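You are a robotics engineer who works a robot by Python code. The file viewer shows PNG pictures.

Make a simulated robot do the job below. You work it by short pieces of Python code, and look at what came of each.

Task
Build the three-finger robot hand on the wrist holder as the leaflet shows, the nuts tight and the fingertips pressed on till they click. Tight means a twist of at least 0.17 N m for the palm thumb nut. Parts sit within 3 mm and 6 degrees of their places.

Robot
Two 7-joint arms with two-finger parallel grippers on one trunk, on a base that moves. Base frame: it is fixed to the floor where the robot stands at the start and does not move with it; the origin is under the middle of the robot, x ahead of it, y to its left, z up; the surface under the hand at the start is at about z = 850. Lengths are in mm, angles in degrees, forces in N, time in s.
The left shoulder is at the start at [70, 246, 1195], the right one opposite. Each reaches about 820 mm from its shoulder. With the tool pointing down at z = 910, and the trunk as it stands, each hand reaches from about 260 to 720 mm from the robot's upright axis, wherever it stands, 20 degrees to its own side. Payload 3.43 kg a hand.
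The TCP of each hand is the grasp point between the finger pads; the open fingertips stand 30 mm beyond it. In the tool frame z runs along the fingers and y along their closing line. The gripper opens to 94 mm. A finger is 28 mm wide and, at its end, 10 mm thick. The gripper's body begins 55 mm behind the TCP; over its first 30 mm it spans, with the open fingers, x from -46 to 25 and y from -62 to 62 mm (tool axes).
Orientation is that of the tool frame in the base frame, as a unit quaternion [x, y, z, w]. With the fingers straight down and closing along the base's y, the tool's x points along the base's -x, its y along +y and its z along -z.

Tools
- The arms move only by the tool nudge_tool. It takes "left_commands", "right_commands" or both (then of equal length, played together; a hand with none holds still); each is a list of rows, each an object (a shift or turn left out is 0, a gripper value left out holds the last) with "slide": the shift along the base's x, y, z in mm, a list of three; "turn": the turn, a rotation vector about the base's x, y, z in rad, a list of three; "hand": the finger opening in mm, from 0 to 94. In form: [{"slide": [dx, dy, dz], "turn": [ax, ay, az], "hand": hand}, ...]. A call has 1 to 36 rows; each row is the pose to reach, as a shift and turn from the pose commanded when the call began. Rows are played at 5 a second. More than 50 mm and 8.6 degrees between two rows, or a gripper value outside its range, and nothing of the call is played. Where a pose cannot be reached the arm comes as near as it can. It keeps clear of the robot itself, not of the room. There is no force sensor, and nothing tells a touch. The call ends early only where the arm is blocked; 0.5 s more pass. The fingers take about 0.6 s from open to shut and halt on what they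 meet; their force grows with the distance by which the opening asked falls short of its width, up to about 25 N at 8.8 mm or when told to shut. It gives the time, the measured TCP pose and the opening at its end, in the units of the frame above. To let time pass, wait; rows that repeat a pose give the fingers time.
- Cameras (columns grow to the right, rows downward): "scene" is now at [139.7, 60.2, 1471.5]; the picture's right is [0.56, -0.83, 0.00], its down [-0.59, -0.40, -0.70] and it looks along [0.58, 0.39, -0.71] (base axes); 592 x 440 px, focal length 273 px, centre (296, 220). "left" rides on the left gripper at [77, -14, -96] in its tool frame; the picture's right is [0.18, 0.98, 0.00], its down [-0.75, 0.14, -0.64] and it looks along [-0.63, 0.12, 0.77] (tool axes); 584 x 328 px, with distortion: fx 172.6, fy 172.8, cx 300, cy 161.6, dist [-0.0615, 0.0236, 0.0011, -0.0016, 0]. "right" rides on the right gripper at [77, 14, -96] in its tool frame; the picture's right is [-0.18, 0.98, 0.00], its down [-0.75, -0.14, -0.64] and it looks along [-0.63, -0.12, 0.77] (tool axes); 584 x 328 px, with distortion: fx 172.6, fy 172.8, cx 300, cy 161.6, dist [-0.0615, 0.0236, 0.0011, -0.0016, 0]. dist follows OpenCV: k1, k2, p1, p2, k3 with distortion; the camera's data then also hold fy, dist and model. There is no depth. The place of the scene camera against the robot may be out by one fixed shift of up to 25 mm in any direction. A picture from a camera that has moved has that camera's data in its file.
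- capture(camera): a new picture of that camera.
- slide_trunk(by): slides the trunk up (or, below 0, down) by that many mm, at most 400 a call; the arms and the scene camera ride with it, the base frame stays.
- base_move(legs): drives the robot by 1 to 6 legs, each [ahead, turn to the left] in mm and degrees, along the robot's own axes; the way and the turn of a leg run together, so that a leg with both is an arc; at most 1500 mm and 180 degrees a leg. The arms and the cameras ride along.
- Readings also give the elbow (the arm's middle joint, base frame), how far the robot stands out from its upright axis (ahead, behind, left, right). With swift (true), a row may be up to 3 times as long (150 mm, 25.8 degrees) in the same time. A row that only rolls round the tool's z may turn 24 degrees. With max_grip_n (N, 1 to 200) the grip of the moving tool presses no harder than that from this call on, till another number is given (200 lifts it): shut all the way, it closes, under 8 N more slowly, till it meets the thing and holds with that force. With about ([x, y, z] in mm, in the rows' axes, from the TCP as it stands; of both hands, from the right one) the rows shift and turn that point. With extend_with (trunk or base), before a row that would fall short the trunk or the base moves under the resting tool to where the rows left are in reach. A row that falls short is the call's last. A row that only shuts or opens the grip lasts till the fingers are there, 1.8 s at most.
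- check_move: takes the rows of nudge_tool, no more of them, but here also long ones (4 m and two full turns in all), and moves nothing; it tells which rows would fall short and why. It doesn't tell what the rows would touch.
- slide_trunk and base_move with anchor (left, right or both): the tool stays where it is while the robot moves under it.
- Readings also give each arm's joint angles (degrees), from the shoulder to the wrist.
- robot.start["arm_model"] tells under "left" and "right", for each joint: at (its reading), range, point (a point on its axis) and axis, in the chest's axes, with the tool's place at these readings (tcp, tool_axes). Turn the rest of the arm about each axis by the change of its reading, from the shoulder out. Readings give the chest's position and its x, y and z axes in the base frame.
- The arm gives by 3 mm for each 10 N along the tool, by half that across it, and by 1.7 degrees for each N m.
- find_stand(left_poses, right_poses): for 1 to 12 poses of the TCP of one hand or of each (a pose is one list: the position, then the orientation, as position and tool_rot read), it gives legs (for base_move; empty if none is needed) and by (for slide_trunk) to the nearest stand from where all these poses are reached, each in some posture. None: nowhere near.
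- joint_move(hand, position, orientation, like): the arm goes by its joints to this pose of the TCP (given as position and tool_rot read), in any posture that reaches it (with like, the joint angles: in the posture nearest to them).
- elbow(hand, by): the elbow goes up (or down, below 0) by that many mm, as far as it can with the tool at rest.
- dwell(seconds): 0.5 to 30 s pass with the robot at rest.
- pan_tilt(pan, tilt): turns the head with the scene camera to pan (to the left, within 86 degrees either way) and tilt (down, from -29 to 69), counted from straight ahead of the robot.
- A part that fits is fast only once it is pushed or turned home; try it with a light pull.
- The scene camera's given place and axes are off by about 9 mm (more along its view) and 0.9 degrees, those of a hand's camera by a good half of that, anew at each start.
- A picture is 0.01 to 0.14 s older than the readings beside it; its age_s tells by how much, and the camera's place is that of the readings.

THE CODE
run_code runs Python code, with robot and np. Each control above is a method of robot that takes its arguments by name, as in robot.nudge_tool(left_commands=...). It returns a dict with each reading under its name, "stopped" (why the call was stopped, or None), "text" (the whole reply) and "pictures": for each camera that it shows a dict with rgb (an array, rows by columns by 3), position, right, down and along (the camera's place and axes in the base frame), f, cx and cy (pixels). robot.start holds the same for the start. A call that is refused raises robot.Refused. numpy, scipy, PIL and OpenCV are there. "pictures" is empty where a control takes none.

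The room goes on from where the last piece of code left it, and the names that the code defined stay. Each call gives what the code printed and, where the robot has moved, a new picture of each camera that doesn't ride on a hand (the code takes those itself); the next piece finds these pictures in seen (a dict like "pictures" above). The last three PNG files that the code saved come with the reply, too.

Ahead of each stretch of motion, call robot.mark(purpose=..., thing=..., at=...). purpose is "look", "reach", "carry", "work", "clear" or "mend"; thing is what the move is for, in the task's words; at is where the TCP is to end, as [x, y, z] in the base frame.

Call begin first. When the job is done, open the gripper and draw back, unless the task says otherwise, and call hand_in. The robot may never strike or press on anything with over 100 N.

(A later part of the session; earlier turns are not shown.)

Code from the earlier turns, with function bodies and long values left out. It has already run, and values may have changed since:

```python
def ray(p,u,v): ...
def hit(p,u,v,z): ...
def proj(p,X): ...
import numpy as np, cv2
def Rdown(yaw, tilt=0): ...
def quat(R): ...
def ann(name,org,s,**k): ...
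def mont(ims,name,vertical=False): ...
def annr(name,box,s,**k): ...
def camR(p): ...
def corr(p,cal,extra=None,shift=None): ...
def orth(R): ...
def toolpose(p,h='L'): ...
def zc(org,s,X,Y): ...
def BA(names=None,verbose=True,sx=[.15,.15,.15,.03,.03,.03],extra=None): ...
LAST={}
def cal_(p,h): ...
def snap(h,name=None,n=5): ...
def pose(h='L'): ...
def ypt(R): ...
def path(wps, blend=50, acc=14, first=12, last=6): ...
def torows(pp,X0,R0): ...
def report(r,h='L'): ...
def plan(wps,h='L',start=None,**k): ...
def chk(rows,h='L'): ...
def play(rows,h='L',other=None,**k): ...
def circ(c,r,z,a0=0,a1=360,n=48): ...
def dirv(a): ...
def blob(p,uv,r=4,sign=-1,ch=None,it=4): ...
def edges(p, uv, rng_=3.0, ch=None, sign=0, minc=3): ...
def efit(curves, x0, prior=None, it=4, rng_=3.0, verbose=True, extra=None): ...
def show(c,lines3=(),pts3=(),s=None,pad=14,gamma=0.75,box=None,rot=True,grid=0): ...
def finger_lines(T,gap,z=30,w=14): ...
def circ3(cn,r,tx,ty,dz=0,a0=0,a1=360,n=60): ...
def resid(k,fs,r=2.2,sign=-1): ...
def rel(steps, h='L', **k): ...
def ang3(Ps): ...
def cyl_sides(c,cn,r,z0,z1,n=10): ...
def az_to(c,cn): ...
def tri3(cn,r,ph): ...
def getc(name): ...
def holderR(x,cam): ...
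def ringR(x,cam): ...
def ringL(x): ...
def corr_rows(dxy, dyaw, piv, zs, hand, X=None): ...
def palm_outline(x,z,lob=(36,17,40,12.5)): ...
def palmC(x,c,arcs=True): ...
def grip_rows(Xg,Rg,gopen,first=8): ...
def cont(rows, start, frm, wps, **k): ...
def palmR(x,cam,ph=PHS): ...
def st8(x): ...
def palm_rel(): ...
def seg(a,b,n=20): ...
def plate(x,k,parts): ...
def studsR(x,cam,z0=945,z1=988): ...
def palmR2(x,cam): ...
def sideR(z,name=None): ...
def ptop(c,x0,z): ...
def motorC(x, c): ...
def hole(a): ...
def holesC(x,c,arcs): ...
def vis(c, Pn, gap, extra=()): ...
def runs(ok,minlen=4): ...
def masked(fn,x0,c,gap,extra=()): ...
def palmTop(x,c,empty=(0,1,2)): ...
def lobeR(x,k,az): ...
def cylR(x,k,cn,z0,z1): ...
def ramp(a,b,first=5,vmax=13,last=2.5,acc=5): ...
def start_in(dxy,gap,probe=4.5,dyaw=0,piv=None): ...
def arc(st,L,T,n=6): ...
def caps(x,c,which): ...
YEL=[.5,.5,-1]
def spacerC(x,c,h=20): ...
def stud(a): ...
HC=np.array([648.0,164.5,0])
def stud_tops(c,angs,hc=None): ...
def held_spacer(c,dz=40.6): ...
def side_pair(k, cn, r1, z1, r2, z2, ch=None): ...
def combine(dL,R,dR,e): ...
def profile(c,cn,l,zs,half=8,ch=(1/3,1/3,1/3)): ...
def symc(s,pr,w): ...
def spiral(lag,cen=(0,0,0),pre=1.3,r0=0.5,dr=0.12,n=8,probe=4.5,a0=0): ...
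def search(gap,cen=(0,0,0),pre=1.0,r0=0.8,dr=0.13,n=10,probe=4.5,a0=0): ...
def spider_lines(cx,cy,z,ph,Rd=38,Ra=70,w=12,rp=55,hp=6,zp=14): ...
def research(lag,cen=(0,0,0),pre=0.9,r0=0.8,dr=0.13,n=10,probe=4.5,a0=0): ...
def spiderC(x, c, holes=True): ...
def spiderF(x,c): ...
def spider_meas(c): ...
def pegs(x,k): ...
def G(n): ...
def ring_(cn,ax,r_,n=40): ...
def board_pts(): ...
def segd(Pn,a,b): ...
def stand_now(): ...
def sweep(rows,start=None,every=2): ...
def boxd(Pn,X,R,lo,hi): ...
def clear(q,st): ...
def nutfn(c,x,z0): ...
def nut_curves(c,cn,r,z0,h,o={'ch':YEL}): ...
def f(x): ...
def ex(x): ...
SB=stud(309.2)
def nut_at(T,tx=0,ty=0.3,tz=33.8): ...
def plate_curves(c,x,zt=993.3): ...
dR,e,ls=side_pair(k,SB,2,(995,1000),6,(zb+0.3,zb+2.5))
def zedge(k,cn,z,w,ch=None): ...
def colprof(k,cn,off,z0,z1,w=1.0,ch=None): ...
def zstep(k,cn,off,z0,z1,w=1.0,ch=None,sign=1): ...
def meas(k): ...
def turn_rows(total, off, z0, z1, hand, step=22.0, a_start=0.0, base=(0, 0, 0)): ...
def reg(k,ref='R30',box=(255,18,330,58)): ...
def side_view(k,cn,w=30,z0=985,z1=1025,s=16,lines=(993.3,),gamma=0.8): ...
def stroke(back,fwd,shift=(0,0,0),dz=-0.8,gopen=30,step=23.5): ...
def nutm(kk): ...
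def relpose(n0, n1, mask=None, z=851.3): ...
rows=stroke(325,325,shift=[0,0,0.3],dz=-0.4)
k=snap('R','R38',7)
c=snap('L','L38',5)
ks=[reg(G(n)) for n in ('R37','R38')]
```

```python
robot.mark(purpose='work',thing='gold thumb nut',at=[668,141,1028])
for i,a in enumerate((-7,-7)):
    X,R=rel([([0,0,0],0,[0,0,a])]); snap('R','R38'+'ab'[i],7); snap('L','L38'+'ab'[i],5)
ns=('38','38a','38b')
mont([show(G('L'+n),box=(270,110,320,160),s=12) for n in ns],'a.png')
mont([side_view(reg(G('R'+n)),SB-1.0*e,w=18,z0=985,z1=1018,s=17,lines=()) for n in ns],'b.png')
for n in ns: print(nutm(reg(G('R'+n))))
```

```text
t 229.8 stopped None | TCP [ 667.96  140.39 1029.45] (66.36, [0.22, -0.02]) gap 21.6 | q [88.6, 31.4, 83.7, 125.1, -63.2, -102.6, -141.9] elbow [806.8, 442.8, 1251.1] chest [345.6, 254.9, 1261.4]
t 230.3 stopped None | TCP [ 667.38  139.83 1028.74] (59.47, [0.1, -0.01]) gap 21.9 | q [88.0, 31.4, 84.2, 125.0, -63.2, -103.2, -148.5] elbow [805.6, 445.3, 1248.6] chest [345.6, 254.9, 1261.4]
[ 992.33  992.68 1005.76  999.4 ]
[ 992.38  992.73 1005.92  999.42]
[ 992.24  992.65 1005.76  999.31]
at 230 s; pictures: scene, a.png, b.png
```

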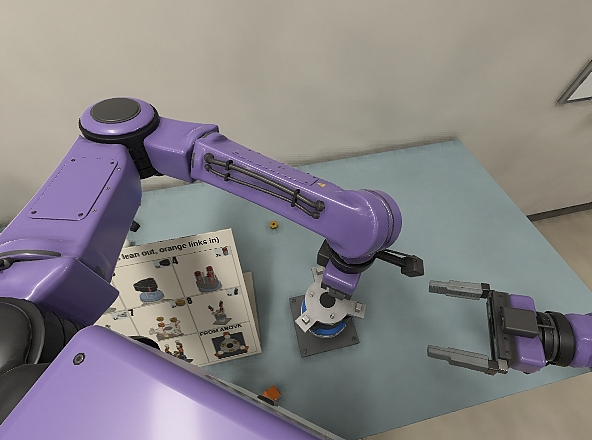

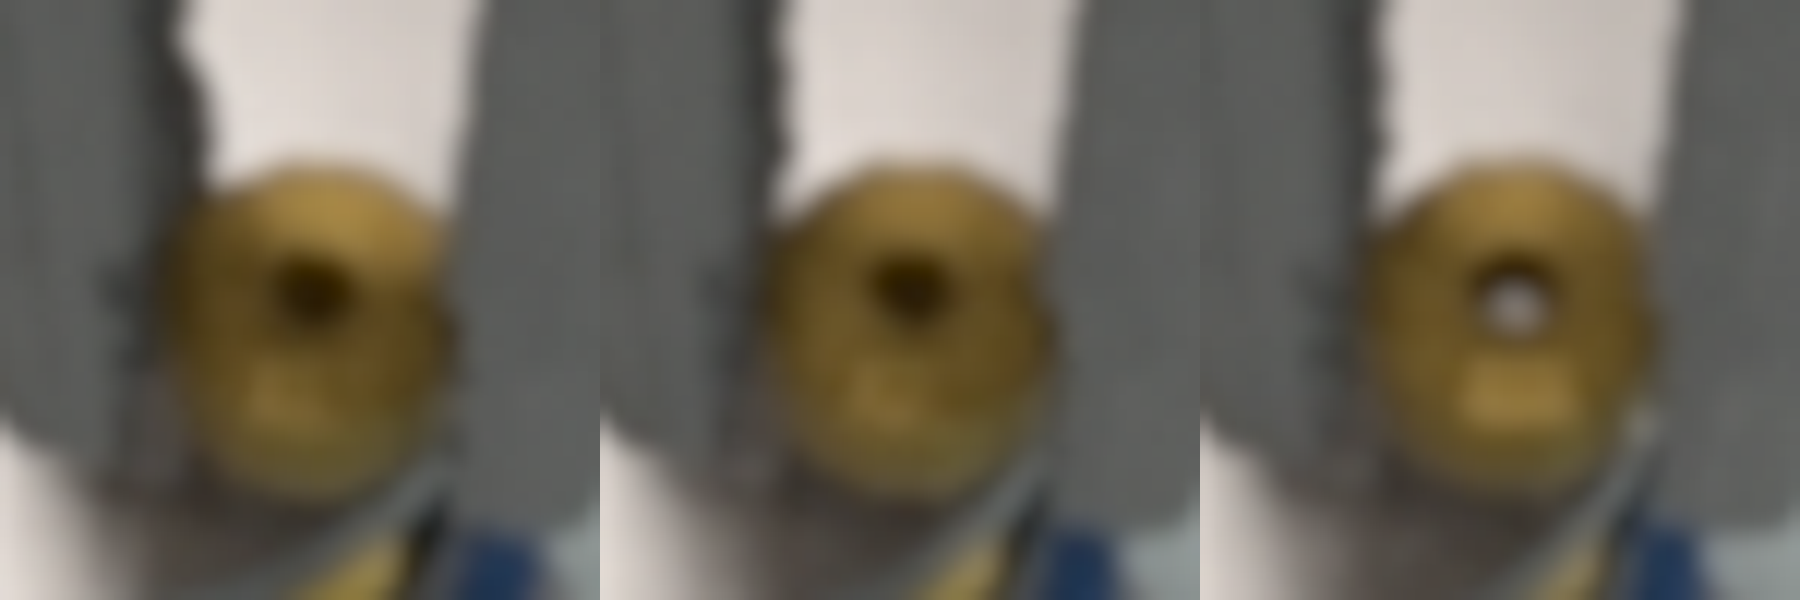

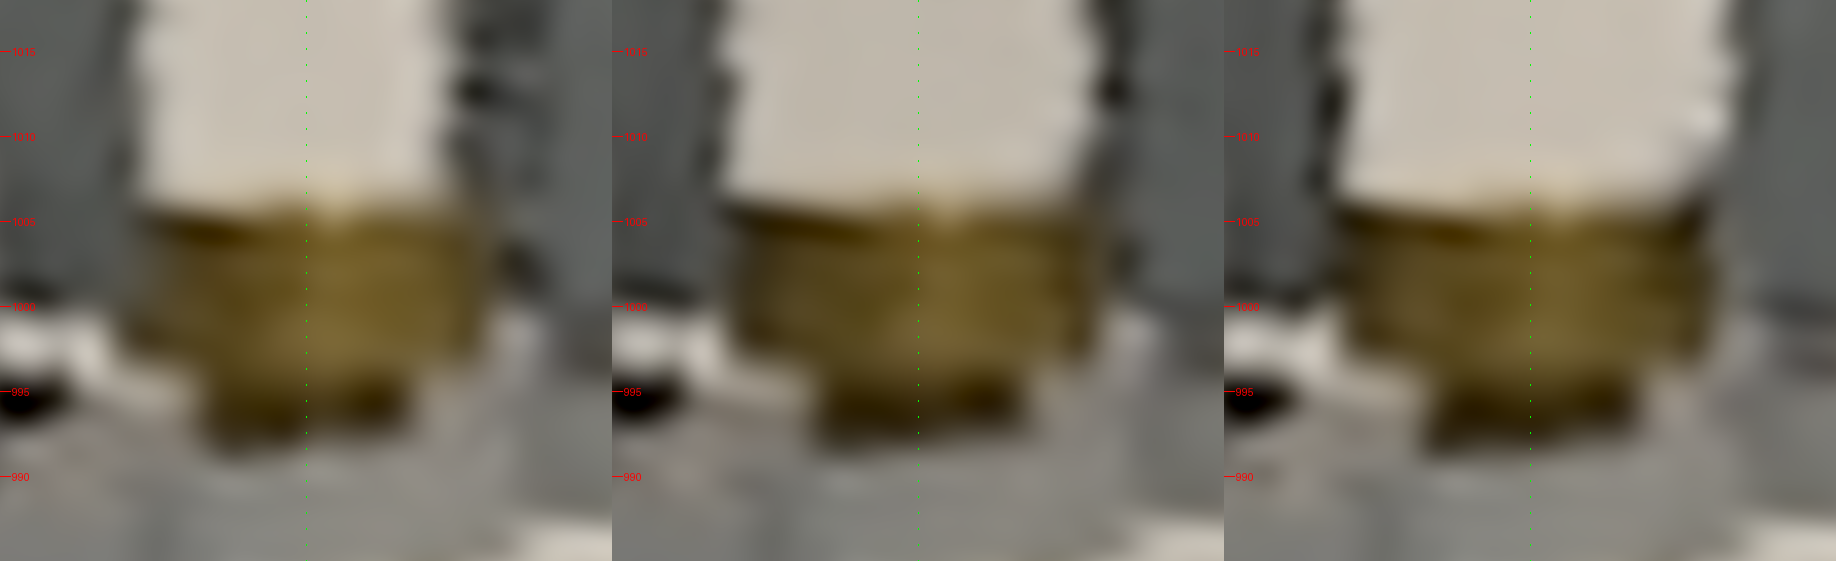

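```python
def rollpath(wps,yaw0,yaws,hands,nmax=36,vmax=40,rmax=23.0,blend=35,first=8,last=6,acc=12,start=None):
    """smooth path through points wps (first = where the tool is), tool upright; yaws/hands given per waypoint (yaw unwrapped)"""
    Pw=np.array(wps,float); d=np.r_[0,np.cumsum(np.linalg.norm(np.diff(Pw,axis=0),axis=1))]
    s=np.arange(0,d[-1]+0.25,0.5); Q=np.stack([np.interp(s,d,Pw[:,i]) for i in range(3)],1); Y=np.interp(s,d,yaws); H=np.interp(s,d,hands)
    # blend corners with a window that shrinks to nothing at the two ends
    cs=np.vstack([np.zeros(5),np.cumsum(np.c_[Q,Y,H],0)]); idx=np.arange(len(s)); w=np.minimum(np.minimum(idx,len(s)-1-idx)*0.5,blend).astype(int)
    A=(cs[idx+w+1]-cs[idx-w])/(2*w+1)[:,None]
    ds=np.linalg.norm(np.diff(A[:,:3],axis=0),axis=1); L=np.r_[0,np.cumsum(ds)]
    v=np.minimum(vmax,np.minimum(np.sqrt(first**2+2*acc*L[1:]),np.sqrt(last**2+2*acc*(L[-1]-L[:-1]))))
    dt=np.maximum(ds/v,abs(np.diff(A[:,3]))/rmax); T=np.r_[0,np.cumsum(dt)]; n=int(np.ceil(T[-1]))
    t=np.linspace(0,T[-1],n+1)[1:]; B=np.stack([np.interp(t,T,A[:,i]) for i in range(5)],1)
    X0=Pw[0] if start is None else start
    return [dict(slide=(b[:3]-X0).round(2).tolist(),turn=[0,0,round(np.radians(b[3]-yaw0),6)],hand=round(float(b[4]),1)) for b in B]
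X0,R0_=pose(); y0=ypt(R0_)[0]-360-0.6
N3=np.array([912,272.5])
rows=[dict(slide=[0,0,0],hand=32)]+rollpath([X0,X0+[0,0,30],[780,190,1065],[895,262,1030],np.r_[N3,955],np.r_[N3,919]],y0,[y0,y0+40,y0+190,30,40,40],[32,34,40,40,40,40])
print(len(rows)); sweep(rows,every=2); chk(rows)
print('worst case, elbow not rising'); sweep([dict(w,turn=[0,0,0.5*w.get('turn',[0,0,0])[2]]) for w in rows],every=4)
```

```text
20
0 [ 667.  140. 1029.] 32 [  88.   32.   84.  125.  -63. -103. -149.] 0.0 {'fore': 77, 'wrist': 156, 'body': 128, 'cam': 242, 'ez': 1249}
2 [ 671.  141. 1055.] 34 [  97.   32.   81.  125.  -58.  -99. -112.] 0.0 {'fore': 112, 'wrist': 161, 'body': 127, 'cam': 235, 'ez': 1290}
4 [ 701.  155. 1061.] 36 [105.  36.  75. 124. -56. -93. -76.] 0.0 {'fore': 125, 'wrist': 144, 'body': 96, 'cam': 184, 'ez': 1317}
6 [ 734.  170. 1062.] 38 [111.  39.  68. 123. -54. -88. -40.] 0.0 {'fore': 132, 'wrist': 128, 'body': 91, 'cam': 127, 'ez': 1339}
8 [ 768.  185. 1064.] 39 [118.  41.  60. 120. -52. -84.  -5.] 0.0 {'fore': 137, 'wrist': 119, 'body': 83, 'cam': 79, 'ez': 1359}
10 [ 803.  204. 1058.] 40 [124.  42.  51. 118. -51. -78.  29.] 0.0 {'fore': 137, 'wrist': 110, 'body': 103, 'cam': 46, 'ez': 1375}
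12 [ 839.  227. 1047.] 40 [129.  41.  41. 114. -50. -72.  63.] 0.0 {'fore': 137, 'wrist': 109, 'body': 116, 'cam': 48, 'ez': 1388}
14 [ 875.  250. 1036.] 40 [132.  38.  32. 109. -46. -65.  96.] 0.0 {'fore': 145, 'wrist': 120, 'body': 108, 'cam': 91, 'ez': 1403}
16 [905. 268. 988.] 40 [128.  34.  25. 103. -46. -56. 116.] 0.0 {'fore': 136, 'wrist': 131, 'body': 117, 'cam': 138, 'ez': 1392}
18 [912. 272. 931.] 40 [119.  32.  24.  98. -49. -49. 117.] 0.0 {'fore': 121, 'wrist': 136, 'body': 145, 'cam': 163, 'ez': 1361}
19 [912. 272. 919.] 40 [117.  31.  24.  97. -50. -47. 117.] 0.0 {'fore': 118, 'wrist': 136, 'body': 151, 'cam': 168, 'ez': 1354}
20 rows: every row is in reach
worst case, elbow not rising
0 [ 667.  140. 1029.] 32 [  88.   32.   84.  125.  -63. -103. -149.] 0.0 {'fore': 77, 'wrist': 156, 'body': 128, 'cam': 242, 'ez': 1249}
4 [ 701.  155. 1061.] 36 [  98.   37.   81.  125.  -57. -100. -115.] 0.0 {'fore': 113, 'wrist': 144, 'body': 113, 'cam': 219, 'ez': 1291}
8 [ 768.  185. 1064.] 39 [103.  45.  75. 120. -55. -97. -85.] 0.0 {'fore': 122, 'wrist': 119, 'body': 69, 'cam': 178, 'ez': 1306}
12 [ 839.  227. 1047.] 40 [106.  52.  68. 114. -57. -93. -56.] 0.0 {'fore': 125, 'wrist': 109, 'body': 65, 'cam': 164, 'ez': 1306}
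16 [905. 268. 988.] 40 [102.  54.  62. 103. -63. -84. -36.] 0.0 {'fore': 126, 'wrist': 131, 'body': 108, 'cam': 186, 'ez': 1286}
19 [912. 272. 919.] 40 [ 93.  51.  61.  97. -70. -75. -38.] 0.0 {'fore': 110, 'wrist': 137, 'body': 141, 'cam': 211, 'ez': 1259}
at 230 s; pictures: scene
```

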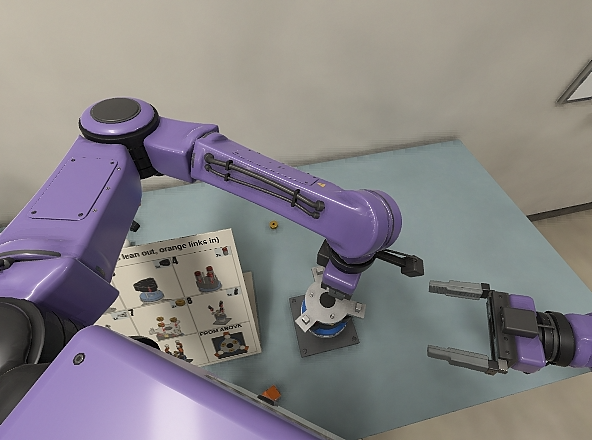

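```python
rows=[dict(slide=[0,0,0],hand=32)]+rollpath([X0,X0+[0,0,30],[785,178,1065],[897,252,1030],np.r_[N3,955],np.r_[N3,919]],y0,[y0,y0+40,y0+190,30,40,40],[32,34,40,40,40,40])
robot.mark(purpose='reach',thing='second gold thumb nut',at=[912,272,919])
try:
    X,R=play(rows)
    c=snap('L','L39',3); k=snap('R','R39',5)
    uv=blob(c,proj(c,[[*N3,865.3]])[0],r=3); Nn=hit(c,*uv,865.3); print(uv,Nn,(Nn-X)@R)
    mont([show(c,[circ(Nn,11,865.3)]+finger_lines(c['T'],40),box=(240,80,380,220),s=5),side_view(reg(k),HC,w=50,z0=975,z1=1030,s=12,lines=())],'a.png')
except robot.Refused as ex_: print('refused',ex_)
```

```text
refused row 2 steps farther than a row can; nothing moved
at 230 s; pictures: scene
```

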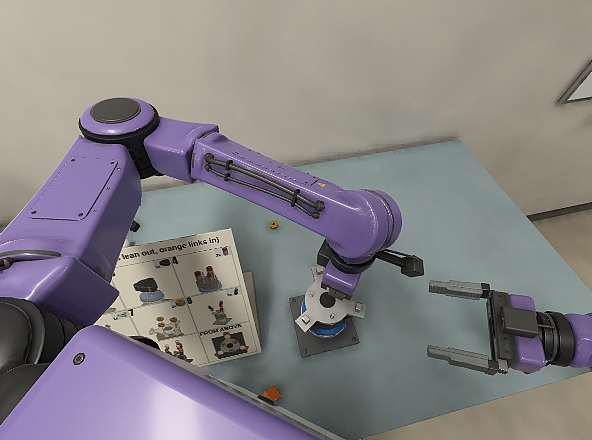

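```python
yp=-135.
rows=[dict(slide=[0,0,0],hand=32)]+rollpath([X0,X0+[0,0,30],[785,185,1062],[897,255,1025],np.r_[N3,955],np.r_[N3,919]],y0,[y0,y0+15,y0+75,yp-32,yp-8,yp],[32,34,40,40,40,40],rmax=8.4)
print(len(rows)); sweep(rows,every=3)
robot.mark(purpose='reach',thing='second gold thumb nut',at=[912,272,919])
X,R=play(rows)
print(clear(np.array(LAST['r']['left_joint angles']),stand_now()))
c=snap('L','L39',3); k=snap('R','R39',5)
uv=blob(c,proj(c,[[*N3,865.3]])[0],r=3); Nn=hit(c,*uv,865.3); print(uv,Nn,(Nn-X)@R)
mont([show(c,[circ(Nn,11,865.3)]+finger_lines(c['T'],40),box=(240,80,380,220),s=5),side_view(reg(k),HC,w=50,z0=975,z1=1030,s=12,lines=())],'a.png')
```

```text
22
0 [ 667.  140. 1029.] 32 [  88.   32.   84.  125.  -63. -103. -149.] 0.0 {'fore': 77, 'wrist': 156, 'body': 128, 'cam': 242, 'ez': 1249}
3 [ 684.  146. 1059.] 35 [  95.   34.   83.  125.  -57. -102. -129.] 0.0 {'fore': 108, 'wrist': 154, 'body': 135, 'cam': 237, 'ez': 1281}
6 [ 733.  165. 1061.] 37 [  98.   41.   80.  122.  -56. -100. -114.] 0.0 {'fore': 113, 'wrist': 131, 'body': 105, 'cam': 207, 'ez': 1289}
9 [ 783.  185. 1061.] 40 [100.  46.  77. 118. -56. -99. -99.] 0.0 {'fore': 120, 'wrist': 120, 'body': 88, 'cam': 193, 'ez': 1295}
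12 [ 830.  213. 1047.] 40 [101.  51.  74. 114. -58. -96. -85.] 0.0 {'fore': 120, 'wrist': 113, 'body': 83, 'cam': 187, 'ez': 1293}
15 [ 878.  243. 1031.] 40 [101.  54.  70. 108. -59. -93. -71.] 0.0 {'fore': 130, 'wrist': 124, 'body': 95, 'cam': 200, 'ez': 1289}
18 [906. 266. 981.] 40 [ 97.  54.  67. 102. -64. -86. -54.] 0.0 {'fore': 123, 'wrist': 133, 'body': 110, 'cam': 208, 'ez': 1274}
21 [912. 272. 919.] 40 [ 91.  52.  64.  97. -71. -77. -42.] 0.0 {'fore': 108, 'wrist': 137, 'body': 140, 'cam': 216, 'ez': 1253}
t 235.5 stopped None | TCP [911.63 273.21 918.43] (-134.67, [-0.34, 0.12]) gap 39.9 | q [91.0, 52.0, 63.9, 96.9, -70.6, -76.7, -42.2] elbow [785.7, 549.6, 1252.3] chest [344.7, 255.7, 1262.1]
{'fore': 108, 'wrist': 136, 'body': 139, 'cam': 215, 'ez': 1253}
(294.7432518901734, 119.34380744705116) [912.14758352 272.65217593 865.3       ] [ 0.10763215  1.06113347 53.12615659]
at 236 s; pictures: scene, a.png
```

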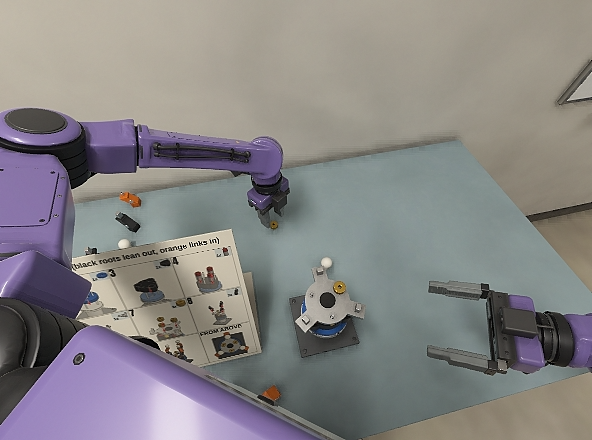

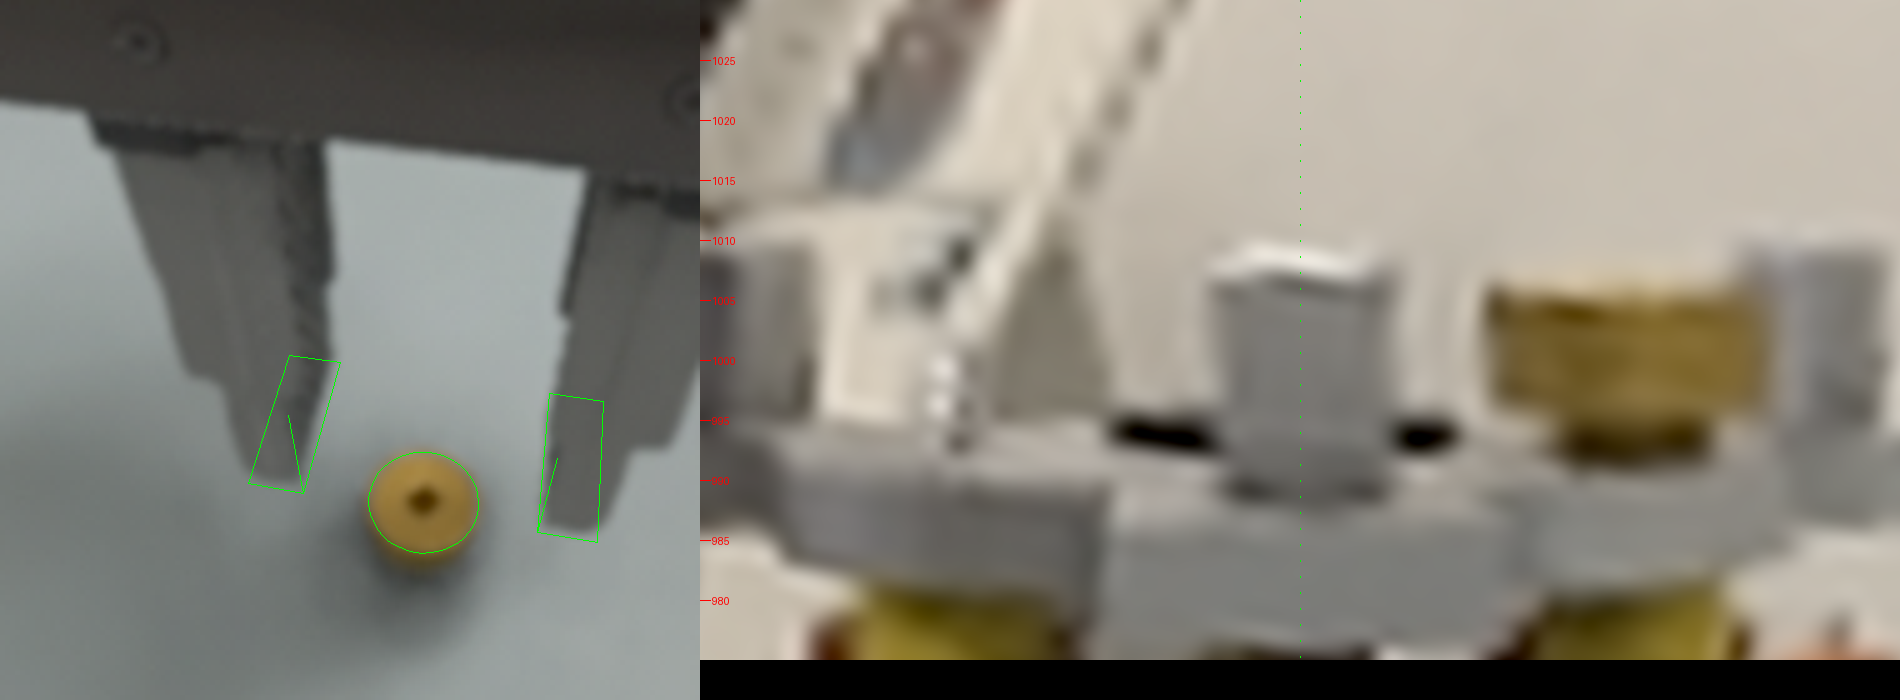

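```python
def addrows(rows,new,base):
    return rows+[dict(w,slide=(np.array(w['slide'])+base).round(2).tolist()) for w in new]
X0,R0_=pose(); y0=ypt(R0_)[0]
Xg=np.r_[Nn[:2]-0.3*R0_[:2,1],885.5]
rows=rollpath([X0,np.r_[Xg[:2],X0[2]-8],Xg],y0,[y0]*3,[40,36,34],vmax=16,first=8,last=4,blend=6); rows.append(dict(rows[-1],hand=0))
SC=stud(69.2); yq=40.
Xh=np.r_[SC[:2]-0.3*Rdown(yq)[:2,1],1040.5]
rows+=rollpath([Xg,Xg+[0,-2,60],[865,215,1035],[765,178,1058],Xh+[0,0,17],Xh],y0,[y0,y0+20,y0+80,y0+132,yq-3,yq],[0]*6,rmax=8.4,start=X0,blend=28,last=5)
print(len(rows)); sweep(rows,every=2); chk(rows)
```

```text
27
0 [912. 273. 907.] 36 [ 90.  51.  64.  95. -72. -75. -43.] 0.0 {'fore': 106, 'wrist': 138, 'body': 146, 'cam': 221, 'ez': 1248}
2 [912. 273. 886.] 34 [ 87.  50.  63.  93. -74. -72. -44.] 0.0 {'fore': 101, 'wrist': 142, 'body': 156, 'cam': 232, 'ez': 1238}
4 [912. 272. 899.] 0 [ 89.  51.  63.  95. -72. -74. -39.] 0.0 {'fore': 104, 'wrist': 140, 'body': 151, 'cam': 221, 'ez': 1245}
6 [911. 270. 944.] 0 [ 95.  52.  63.  99. -67. -79. -21.] 0.0 {'fore': 116, 'wrist': 137, 'body': 140, 'cam': 183, 'ez': 1267}
8 [899. 256. 970.] 0 [100.  51.  61. 102. -64. -81.  -1.] 0.0 {'fore': 117, 'wrist': 131, 'body': 121, 'cam': 142, 'ez': 1283}
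10 [887. 241. 994.] 0 [104.  50.  60. 104. -61. -82.  18.] 0.0 {'fore': 121, 'wrist': 126, 'body': 112, 'cam': 103, 'ez': 1299}
12 [ 874.  226. 1018.] 0 [109.  48.  58. 106. -58. -83.  37.] 0.0 {'fore': 129, 'wrist': 126, 'body': 124, 'cam': 73, 'ez': 1317}
14 [ 856.  212. 1037.] 0 [114.  45.  57. 108. -55. -83.  56.] 0.0 {'fore': 136, 'wrist': 126, 'body': 138, 'cam': 61, 'ez': 1336}
16 [ 825.  200. 1044.] 0 [118.  42.  54. 113. -54. -80.  76.] 0.0 {'fore': 133, 'wrist': 117, 'body': 118, 'cam': 70, 'ez': 1354}
18 [ 794.  189. 1051.] 0 [122.  39.  52. 117. -53. -77.  96.] 0.0 {'fore': 135, 'wrist': 115, 'body': 87, 'cam': 104, 'ez': 1373}
20 [ 761.  179. 1058.] 0 [126.  35.  51. 121. -51. -73. 116.] 0.0 {'fore': 142, 'wrist': 118, 'body': 82, 'cam': 142, 'ez': 1395}
22 [ 719.  185. 1058.] 0 [131.  31.  49. 128. -51. -67. 137.] 0.0 {'fore': 142, 'wrist': 113, 'body': 69, 'cam': 169, 'ez': 1418}
24 [ 676.  191. 1058.] 0 [137.  26.  48. 134. -51. -61. 157.] 0.0 {'fore': 149, 'wrist': 118, 'body': 70, 'cam': 192, 'ez': 1444}
26 [ 659.  193. 1041.] 0 [137.  22.  46. 136. -54. -55. 169.] 0.0 {'fore': 143, 'wrist': 116, 'body': 78, 'cam': 196, 'ez': 1451}
27 rows: every row is in reach
at 236 s; pictures: scene
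```

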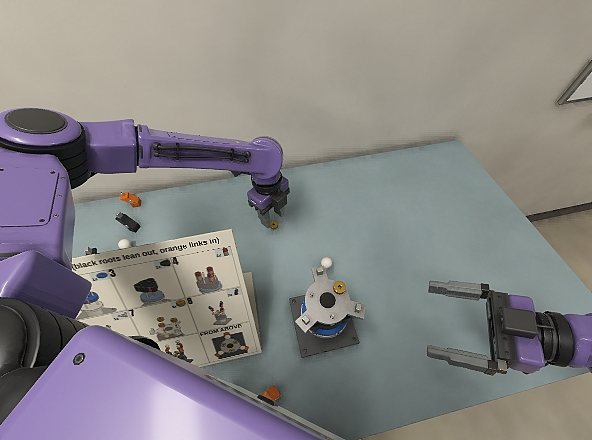

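```python
robot.mark(purpose='carry',thing='second gold thumb nut',at=Xh.round(0).tolist())
X,R=play(rows); print(LAST['r']["left joints allow a turn about the tool's z of"])
c=snap('L','L40',5); k=snap('R','R40',5); kk=reg(k); print(kk['sh'])
def left_offset(c,ang,gap=22,nuts=()):
    Xc,Rc=c['T']
    def pc(x):
        out=plate_curves(c,x,992.8); res=[]
        for cc,Pn,o in out:
            ok=np.ones(len(Pn),bool)
            for a in nuts:
                for zz in (993,998,1003,1006):
                    ok&=np.linalg.norm(proj(c,Pn)-proj(c,[np.r_[stud(a)[:2],zz]]),axis=1)>13.5*172/np.linalg.norm(np.r_[stud(a)[:2],zz]-c['position']) if False else okm(Pn,a,zz)
            res+=[(cc,Pn[s_],o) for s_ in runs(ok)]
        return res
    def okm(Pn,a,zz):
        o=c['position']; t=(zz-o[2])/(P0[id(Pn)][:,2]-o[2]) if False else (zz-o[2])/(Pn[:,2]-o[2]); Q=o+t[:,None]*(Pn-o)
        return np.linalg.norm(Q[:,:2]-stud(a)[:2],axis=1)>13.5
    x0=np.array([*HC[:2],0.]); base=plate_curves(c,x0,992.8); sl=[]
    for cc,Pn,o in base:
        ok=vis(c,Pn,gap,[((-13,-12,18),(13,12,35))])
        for a in nuts:
            for zz in (997,1001,1006): ok&=okm(Pn,a,zz)
        sl.append(runs(ok))
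    fn=lambda x:[(k_,Pn[s_],o) for (k_,Pn,o),ss in zip(plate_curves(c,x,992.8),sl) for s_ in ss]
    xp=efit(fn,x0,prior=[3,3,1.5],rng_=2)
    return xp,fn
xp,fn=left_offset(c,69.2,nuts=(309.2,))
Xc,Rc=c['T']; uv=blob(c,proj(c,[nut_at(c['T'],0,0.3,20)])[0],r=3)
o,d=ray(c,*uv); ot=Rc.T@(o-Xc); dt=Rc.T@d; nt=ot+dt*(20-ot[2])/dt[2]; print('nut in tool',nt.round(2))
dL=(xp[:2]+31*dirv(69.2)[:2])-(Xc+Rc@[nt[0],nt[1],34])[:2]; print('left: shift',dL.round(2))
mont([show(c,[l for _,l,_ in fn(xp)],box=(225,60,385,200),s=5),side_view(kk,SC,w=35,z0=985,z1=1035,s=14,lines=(1001.7,))],'a.png')
```

```text
t 242.1 stopped None | TCP [ 659.09  194.3  1041.03] (39.71, [0.21, 0.14]) gap 21.5 | q [139.2, 20.1, 45.2, 136.2, -51.7, -53.1, 166.6] elbow [728.3, 432.8, 1460.5] chest [346.2, 254.3, 1260.3]
[360.0, -80.0]
[-0.00166752  0.24365551]
fit [647.13 165.4    1.31] med|r| px 0.20 n 78
nut in tool [-0.05  0.71 20.  ]
left: shift [-0.66 -0.57]
at 242 s; pictures: scene, a.png
```

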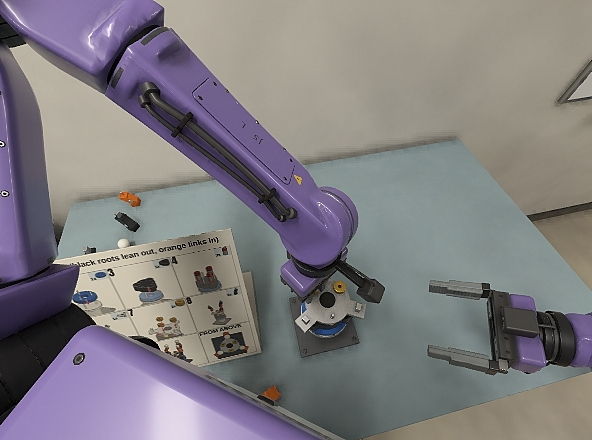

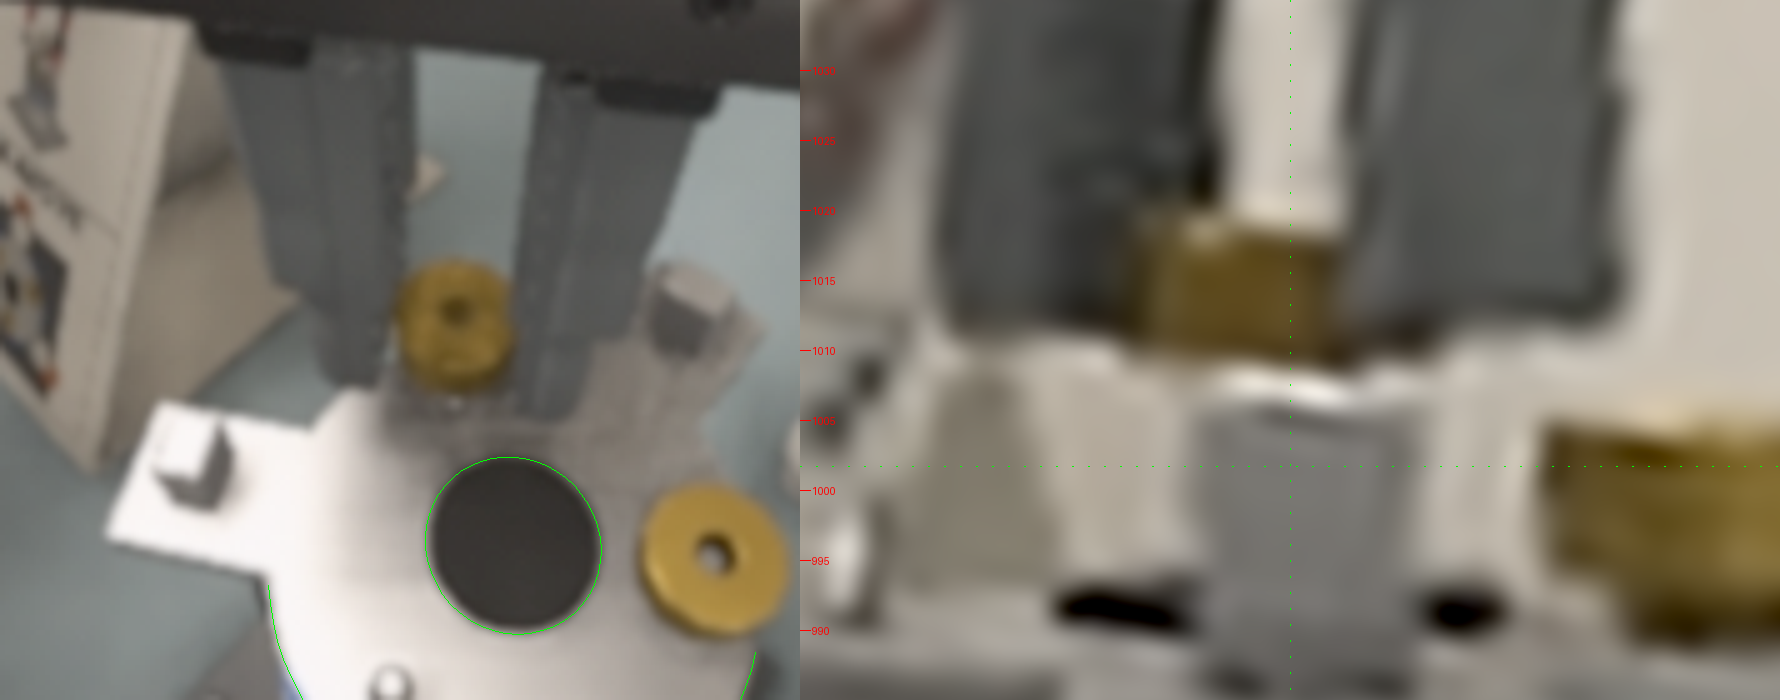

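```python
robot.mark(purpose='carry',thing='second gold thumb nut',at=[658,194,1032])
z0=zstep(kk,SC,0,1012,1025,2.5,None,1)
X,R,lag=start_in([-0.68,-0.1],3.4,probe=4.0)
k=snap('R','R41',5); kk=reg(k); z1=zstep(kk,SC,0,1009,1025,2.5,None,1); print(z0,z1,z0-z1)
side_view(kk,SC,w=35,z0=985,z1=1035,s=14,lines=(1001.7,)).save('a.png')
```

```text
t 243.2 stopped None | TCP [ 659.33  193.48 1032.14] (40.11, [0.01, 0.22]) gap 21.5 | q [141.7, 15.7, 42.4, 135.9, -50.0, -47.3, 163.4] elbow [715.2, 414.9, 1466.2] chest [345.7, 253.9, 1259.9]
lag -1.49
1018.6080339521077 1011.3541651764883 7.253868775619367
at 243 s; pictures: scene, a.png
```

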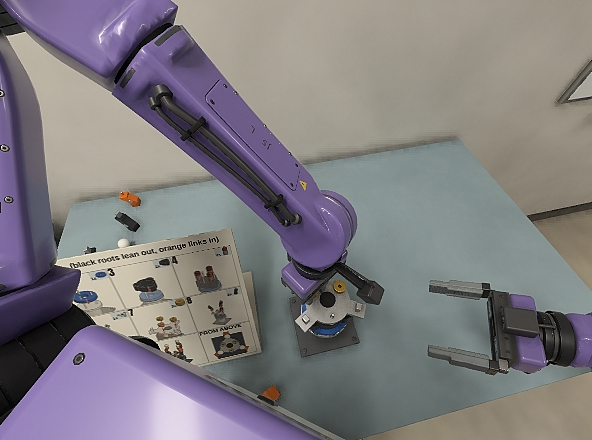

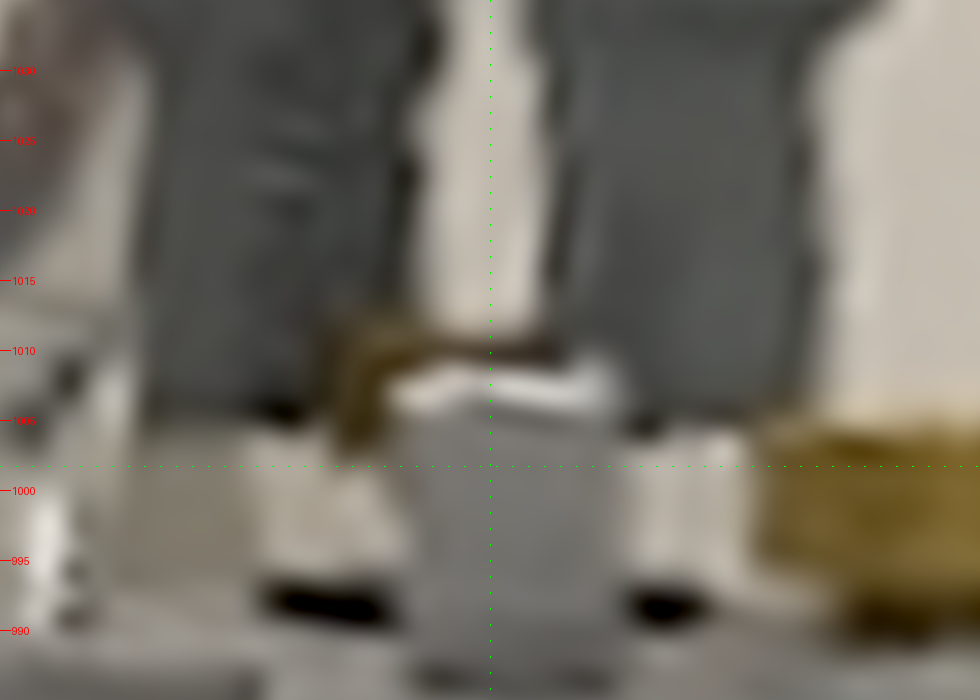

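```python
X0,R0_=pose(); off=R0_@[0,0.5,0]
rows=[dict(slide=[0,0,-1.8],hand=0),dict(slide=[0,0,-3.6],hand=0)]+turn_rows(-358,off,-3.6,-4.0,0,23.5)
chk(rows)
robot.mark(purpose='work',thing='second gold thumb nut',at=[659,194,1030])
X,R=play(rows); print(clear(np.array(LAST['r']['left_joint angles']),stand_now()),LAST['r']["left joints allow a turn about the tool's z of"])
k=snap('R','R42',5); kk=reg(k); c=snap('L','L42',5)
print(zstep(kk,SC,0,1008.5,1025,2.5,None,1))
mont([side_view(kk,SC,w=35,z0=985,z1=1035,s=14,lines=(1001.7,)),show(c,box=(225,60,385,200),s=5)],'a.png')
print(left_offset(c,69.2,nuts=(309.2,))[0], c['T'][0])
```

```text
19 rows: every row is in reach
t 247.5 stopped None | TCP [ 658.98  193.37 1030.85] (42.07, [0.04, 0.11]) gap 21.5 | q [91.0, 41.2, 81.7, 135.8, -63.5, -101.5, -165.8] elbow [802.6, 496.7, 1262.7] chest [343.9, 254.8, 1257.9]
{'fore': 75, 'wrist': 115, 'body': 78, 'cam': 195, 'ez': 1258} [10.0, -360.0]
1010.1552181956378
fit [647.45 165.46   0.84] med|r| px 0.24 n 70
[647.45076594 165.45649574   0.84306539] [ 658.97665546  193.36989055 1030.85463167]
at 247 s; pictures: scene, a.png
```

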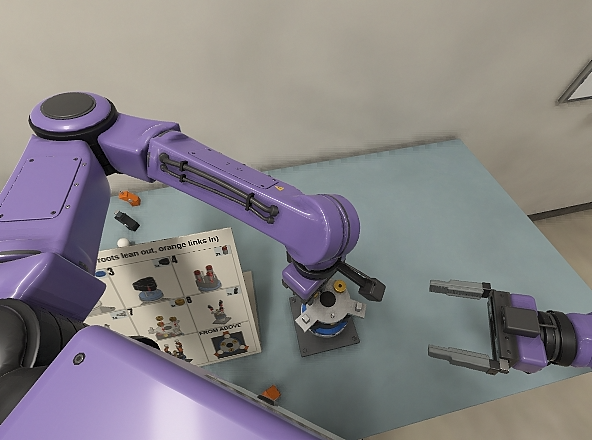

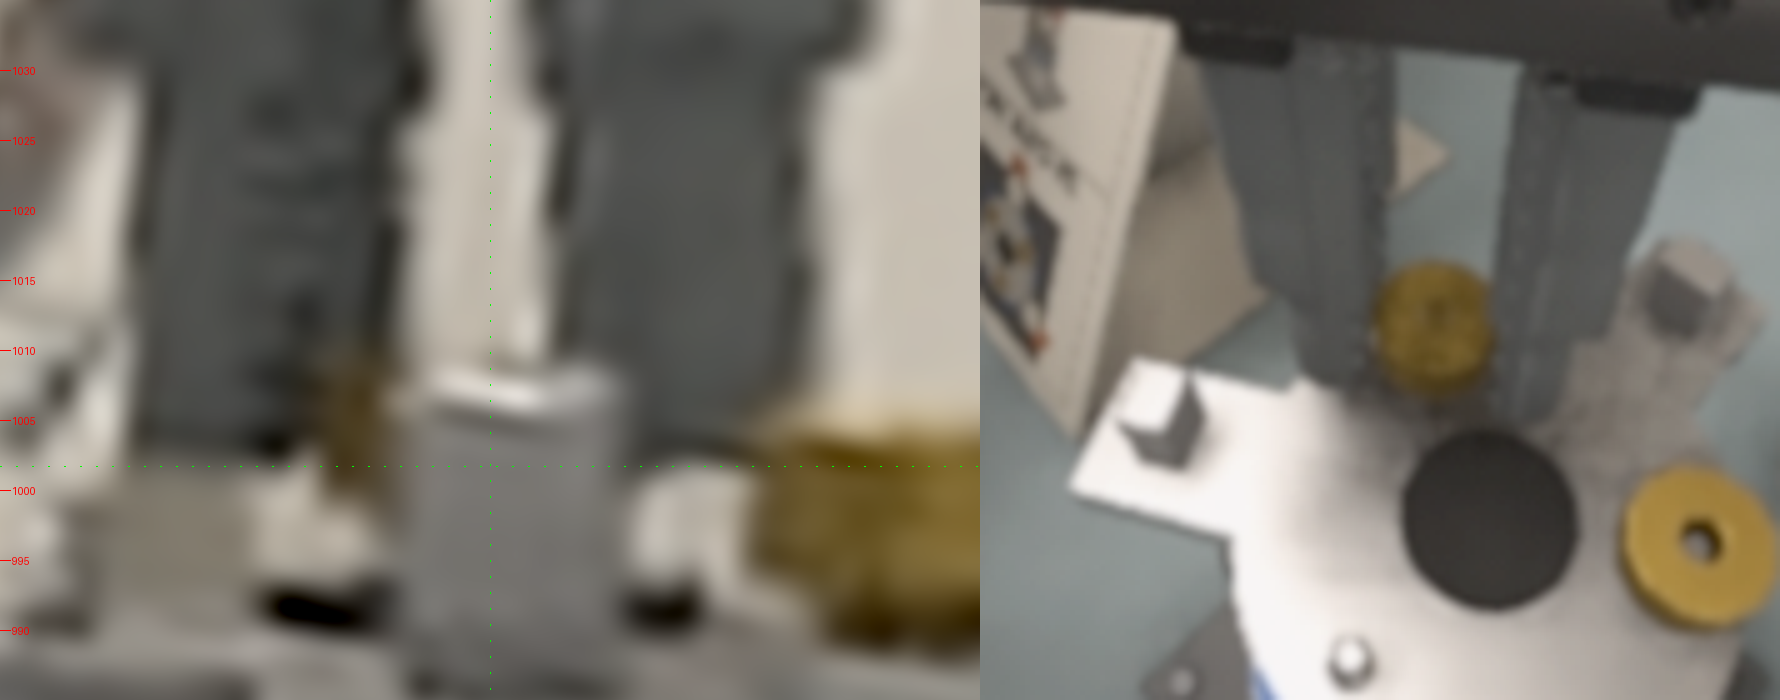

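```python
robot.mark(purpose='work',thing='second gold thumb nut',at=[659,194,1029])
X0,R0_=pose()
for i in range(2):
    rows=stroke(380,380,shift=(R0_@[0,0.5,0])*[1,1,0]*(i==0)+[0,0,0.3 if i==0 else 0.7],dz=-1.0,step=23.9)
    if i==0: print(len(rows)); chk(rows)
    X,R=play(rows)
    k=snap('R','R43'+'ab'[i],5); c=snap('L','L43'+'ab'[i],5)
ks=[reg(G(n)) for n in ('R42','R43a','R43b')]
for kk in ks: print(np.round([zstep(kk,SC,-10,992,1003,0.7,YEL,1),zstep(kk,SC,-10,1002,1014,0.7,YEL,-1),zstep(kk,SC,-20,995,1008,2,None,-1)],2))
mont([side_view(kk,SC,w=25,z0=985,z1=1020,s=13,lines=()) for kk in ks],'a.png')
```

```text
36
36 rows: every row is in reach
t 256.1 stopped None | TCP [ 658.78  194.23 1028.55] (41.68, [0.45, 0.16]) gap 21.7 | q [94.6, 40.4, 77.2, 135.7, -65.2, -97.3, -167.5] elbow [802.7, 487.8, 1274.5] chest [345.2, 255.8, 1262.7]
t 264.7 stopped None | TCP [ 659.36  194.5  1027.45] (41.98, [0.27, 0.11]) gap 22.0 | q [96.5, 40.1, 75.6, 135.8, -65.3, -95.3, -168.0] elbow [803.3, 490.6, 1281.2] chest [346.2, 255.1, 1262.2]
[ 993.61 1009.81 1001.73]
[ 993.69 1008.61  998.55]
[ 993.99 1006.51  997.59]
at 265 s; pictures: scene, a.png
```

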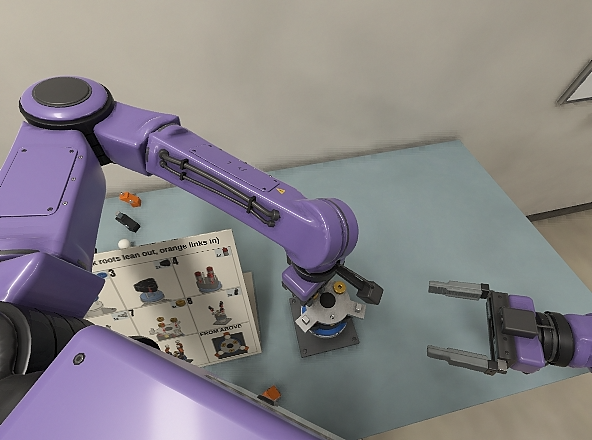

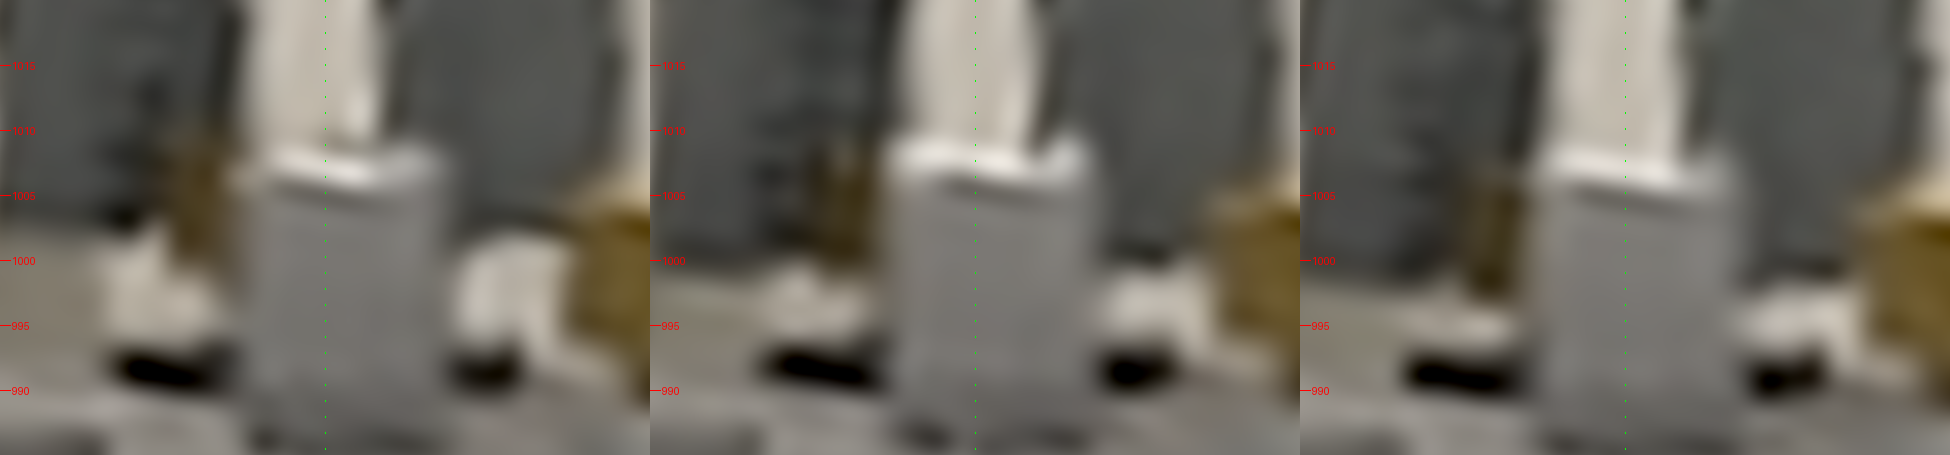

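```python
robot.mark(purpose='work',thing='second gold thumb nut',at=[659,194,1028])
rows=stroke(380,366,shift=[0,0,1.5],dz=-0.8,step=23.9)
X,R=play(rows); snap('R','R44',5); snap('L','L44',5)
for i,a in enumerate((-7,-7)):
    X,R=rel([([0,0,0],0,[0,0,a])]); snap('R','R44'+'ab'[i],5); snap('L','L44'+'ab'[i],5)
ns=('44','44a','44b')
mont([show(G('L'+n),box=(270,110,320,160),s=12) for n in ns],'a.png')
ks=[reg(G('R'+n)) for n in ns]
for kk in ks: print(np.round([zstep(kk,SC,-10,1002,1014,0.7,YEL,-1),zstep(kk,SC,-20,995,1008,2,None,-1)],2))
mont([side_view(kk,SC,w=25,z0=985,z1=1020,s=13,lines=()) for kk in ks],'b.png')
```

```text
t 273.3 stopped None | TCP [ 660.36  194.51 1030.6 ] (56.39, [0.26, 0.13]) gap 22.0 | q [99.2, 39.8, 74.3, 135.9, -64.1, -93.8, -154.2] elbow [801.3, 488.9, 1288.6] chest [345.3, 255.1, 1258.9]
t 274.1 stopped None | TCP [ 658.22  193.05 1029.12] (49.01, [-0.01, 0.11]) gap 22.0 | q [98.4, 40.1, 74.9, 135.8, -64.1, -94.2, -161.8] elbow [802.8, 487.1, 1284.3] chest [345.1, 255.1, 1258.9]
t 274.6 stopped None | TCP [ 659.07  193.32 1030.44] (41.98, [0.04, 0.01]) gap 21.7 | q [97.8, 40.1, 75.4, 135.8, -64.1, -94.7, -168.5] elbow [802.0, 490.5, 1284.2] chest [345.3, 255.2, 1258.9]
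[1006.62  999.83]
[1006.8   999.94]
[1006.39 1000.03]
at 275 s; pictures: scene, a.png, b.png
```

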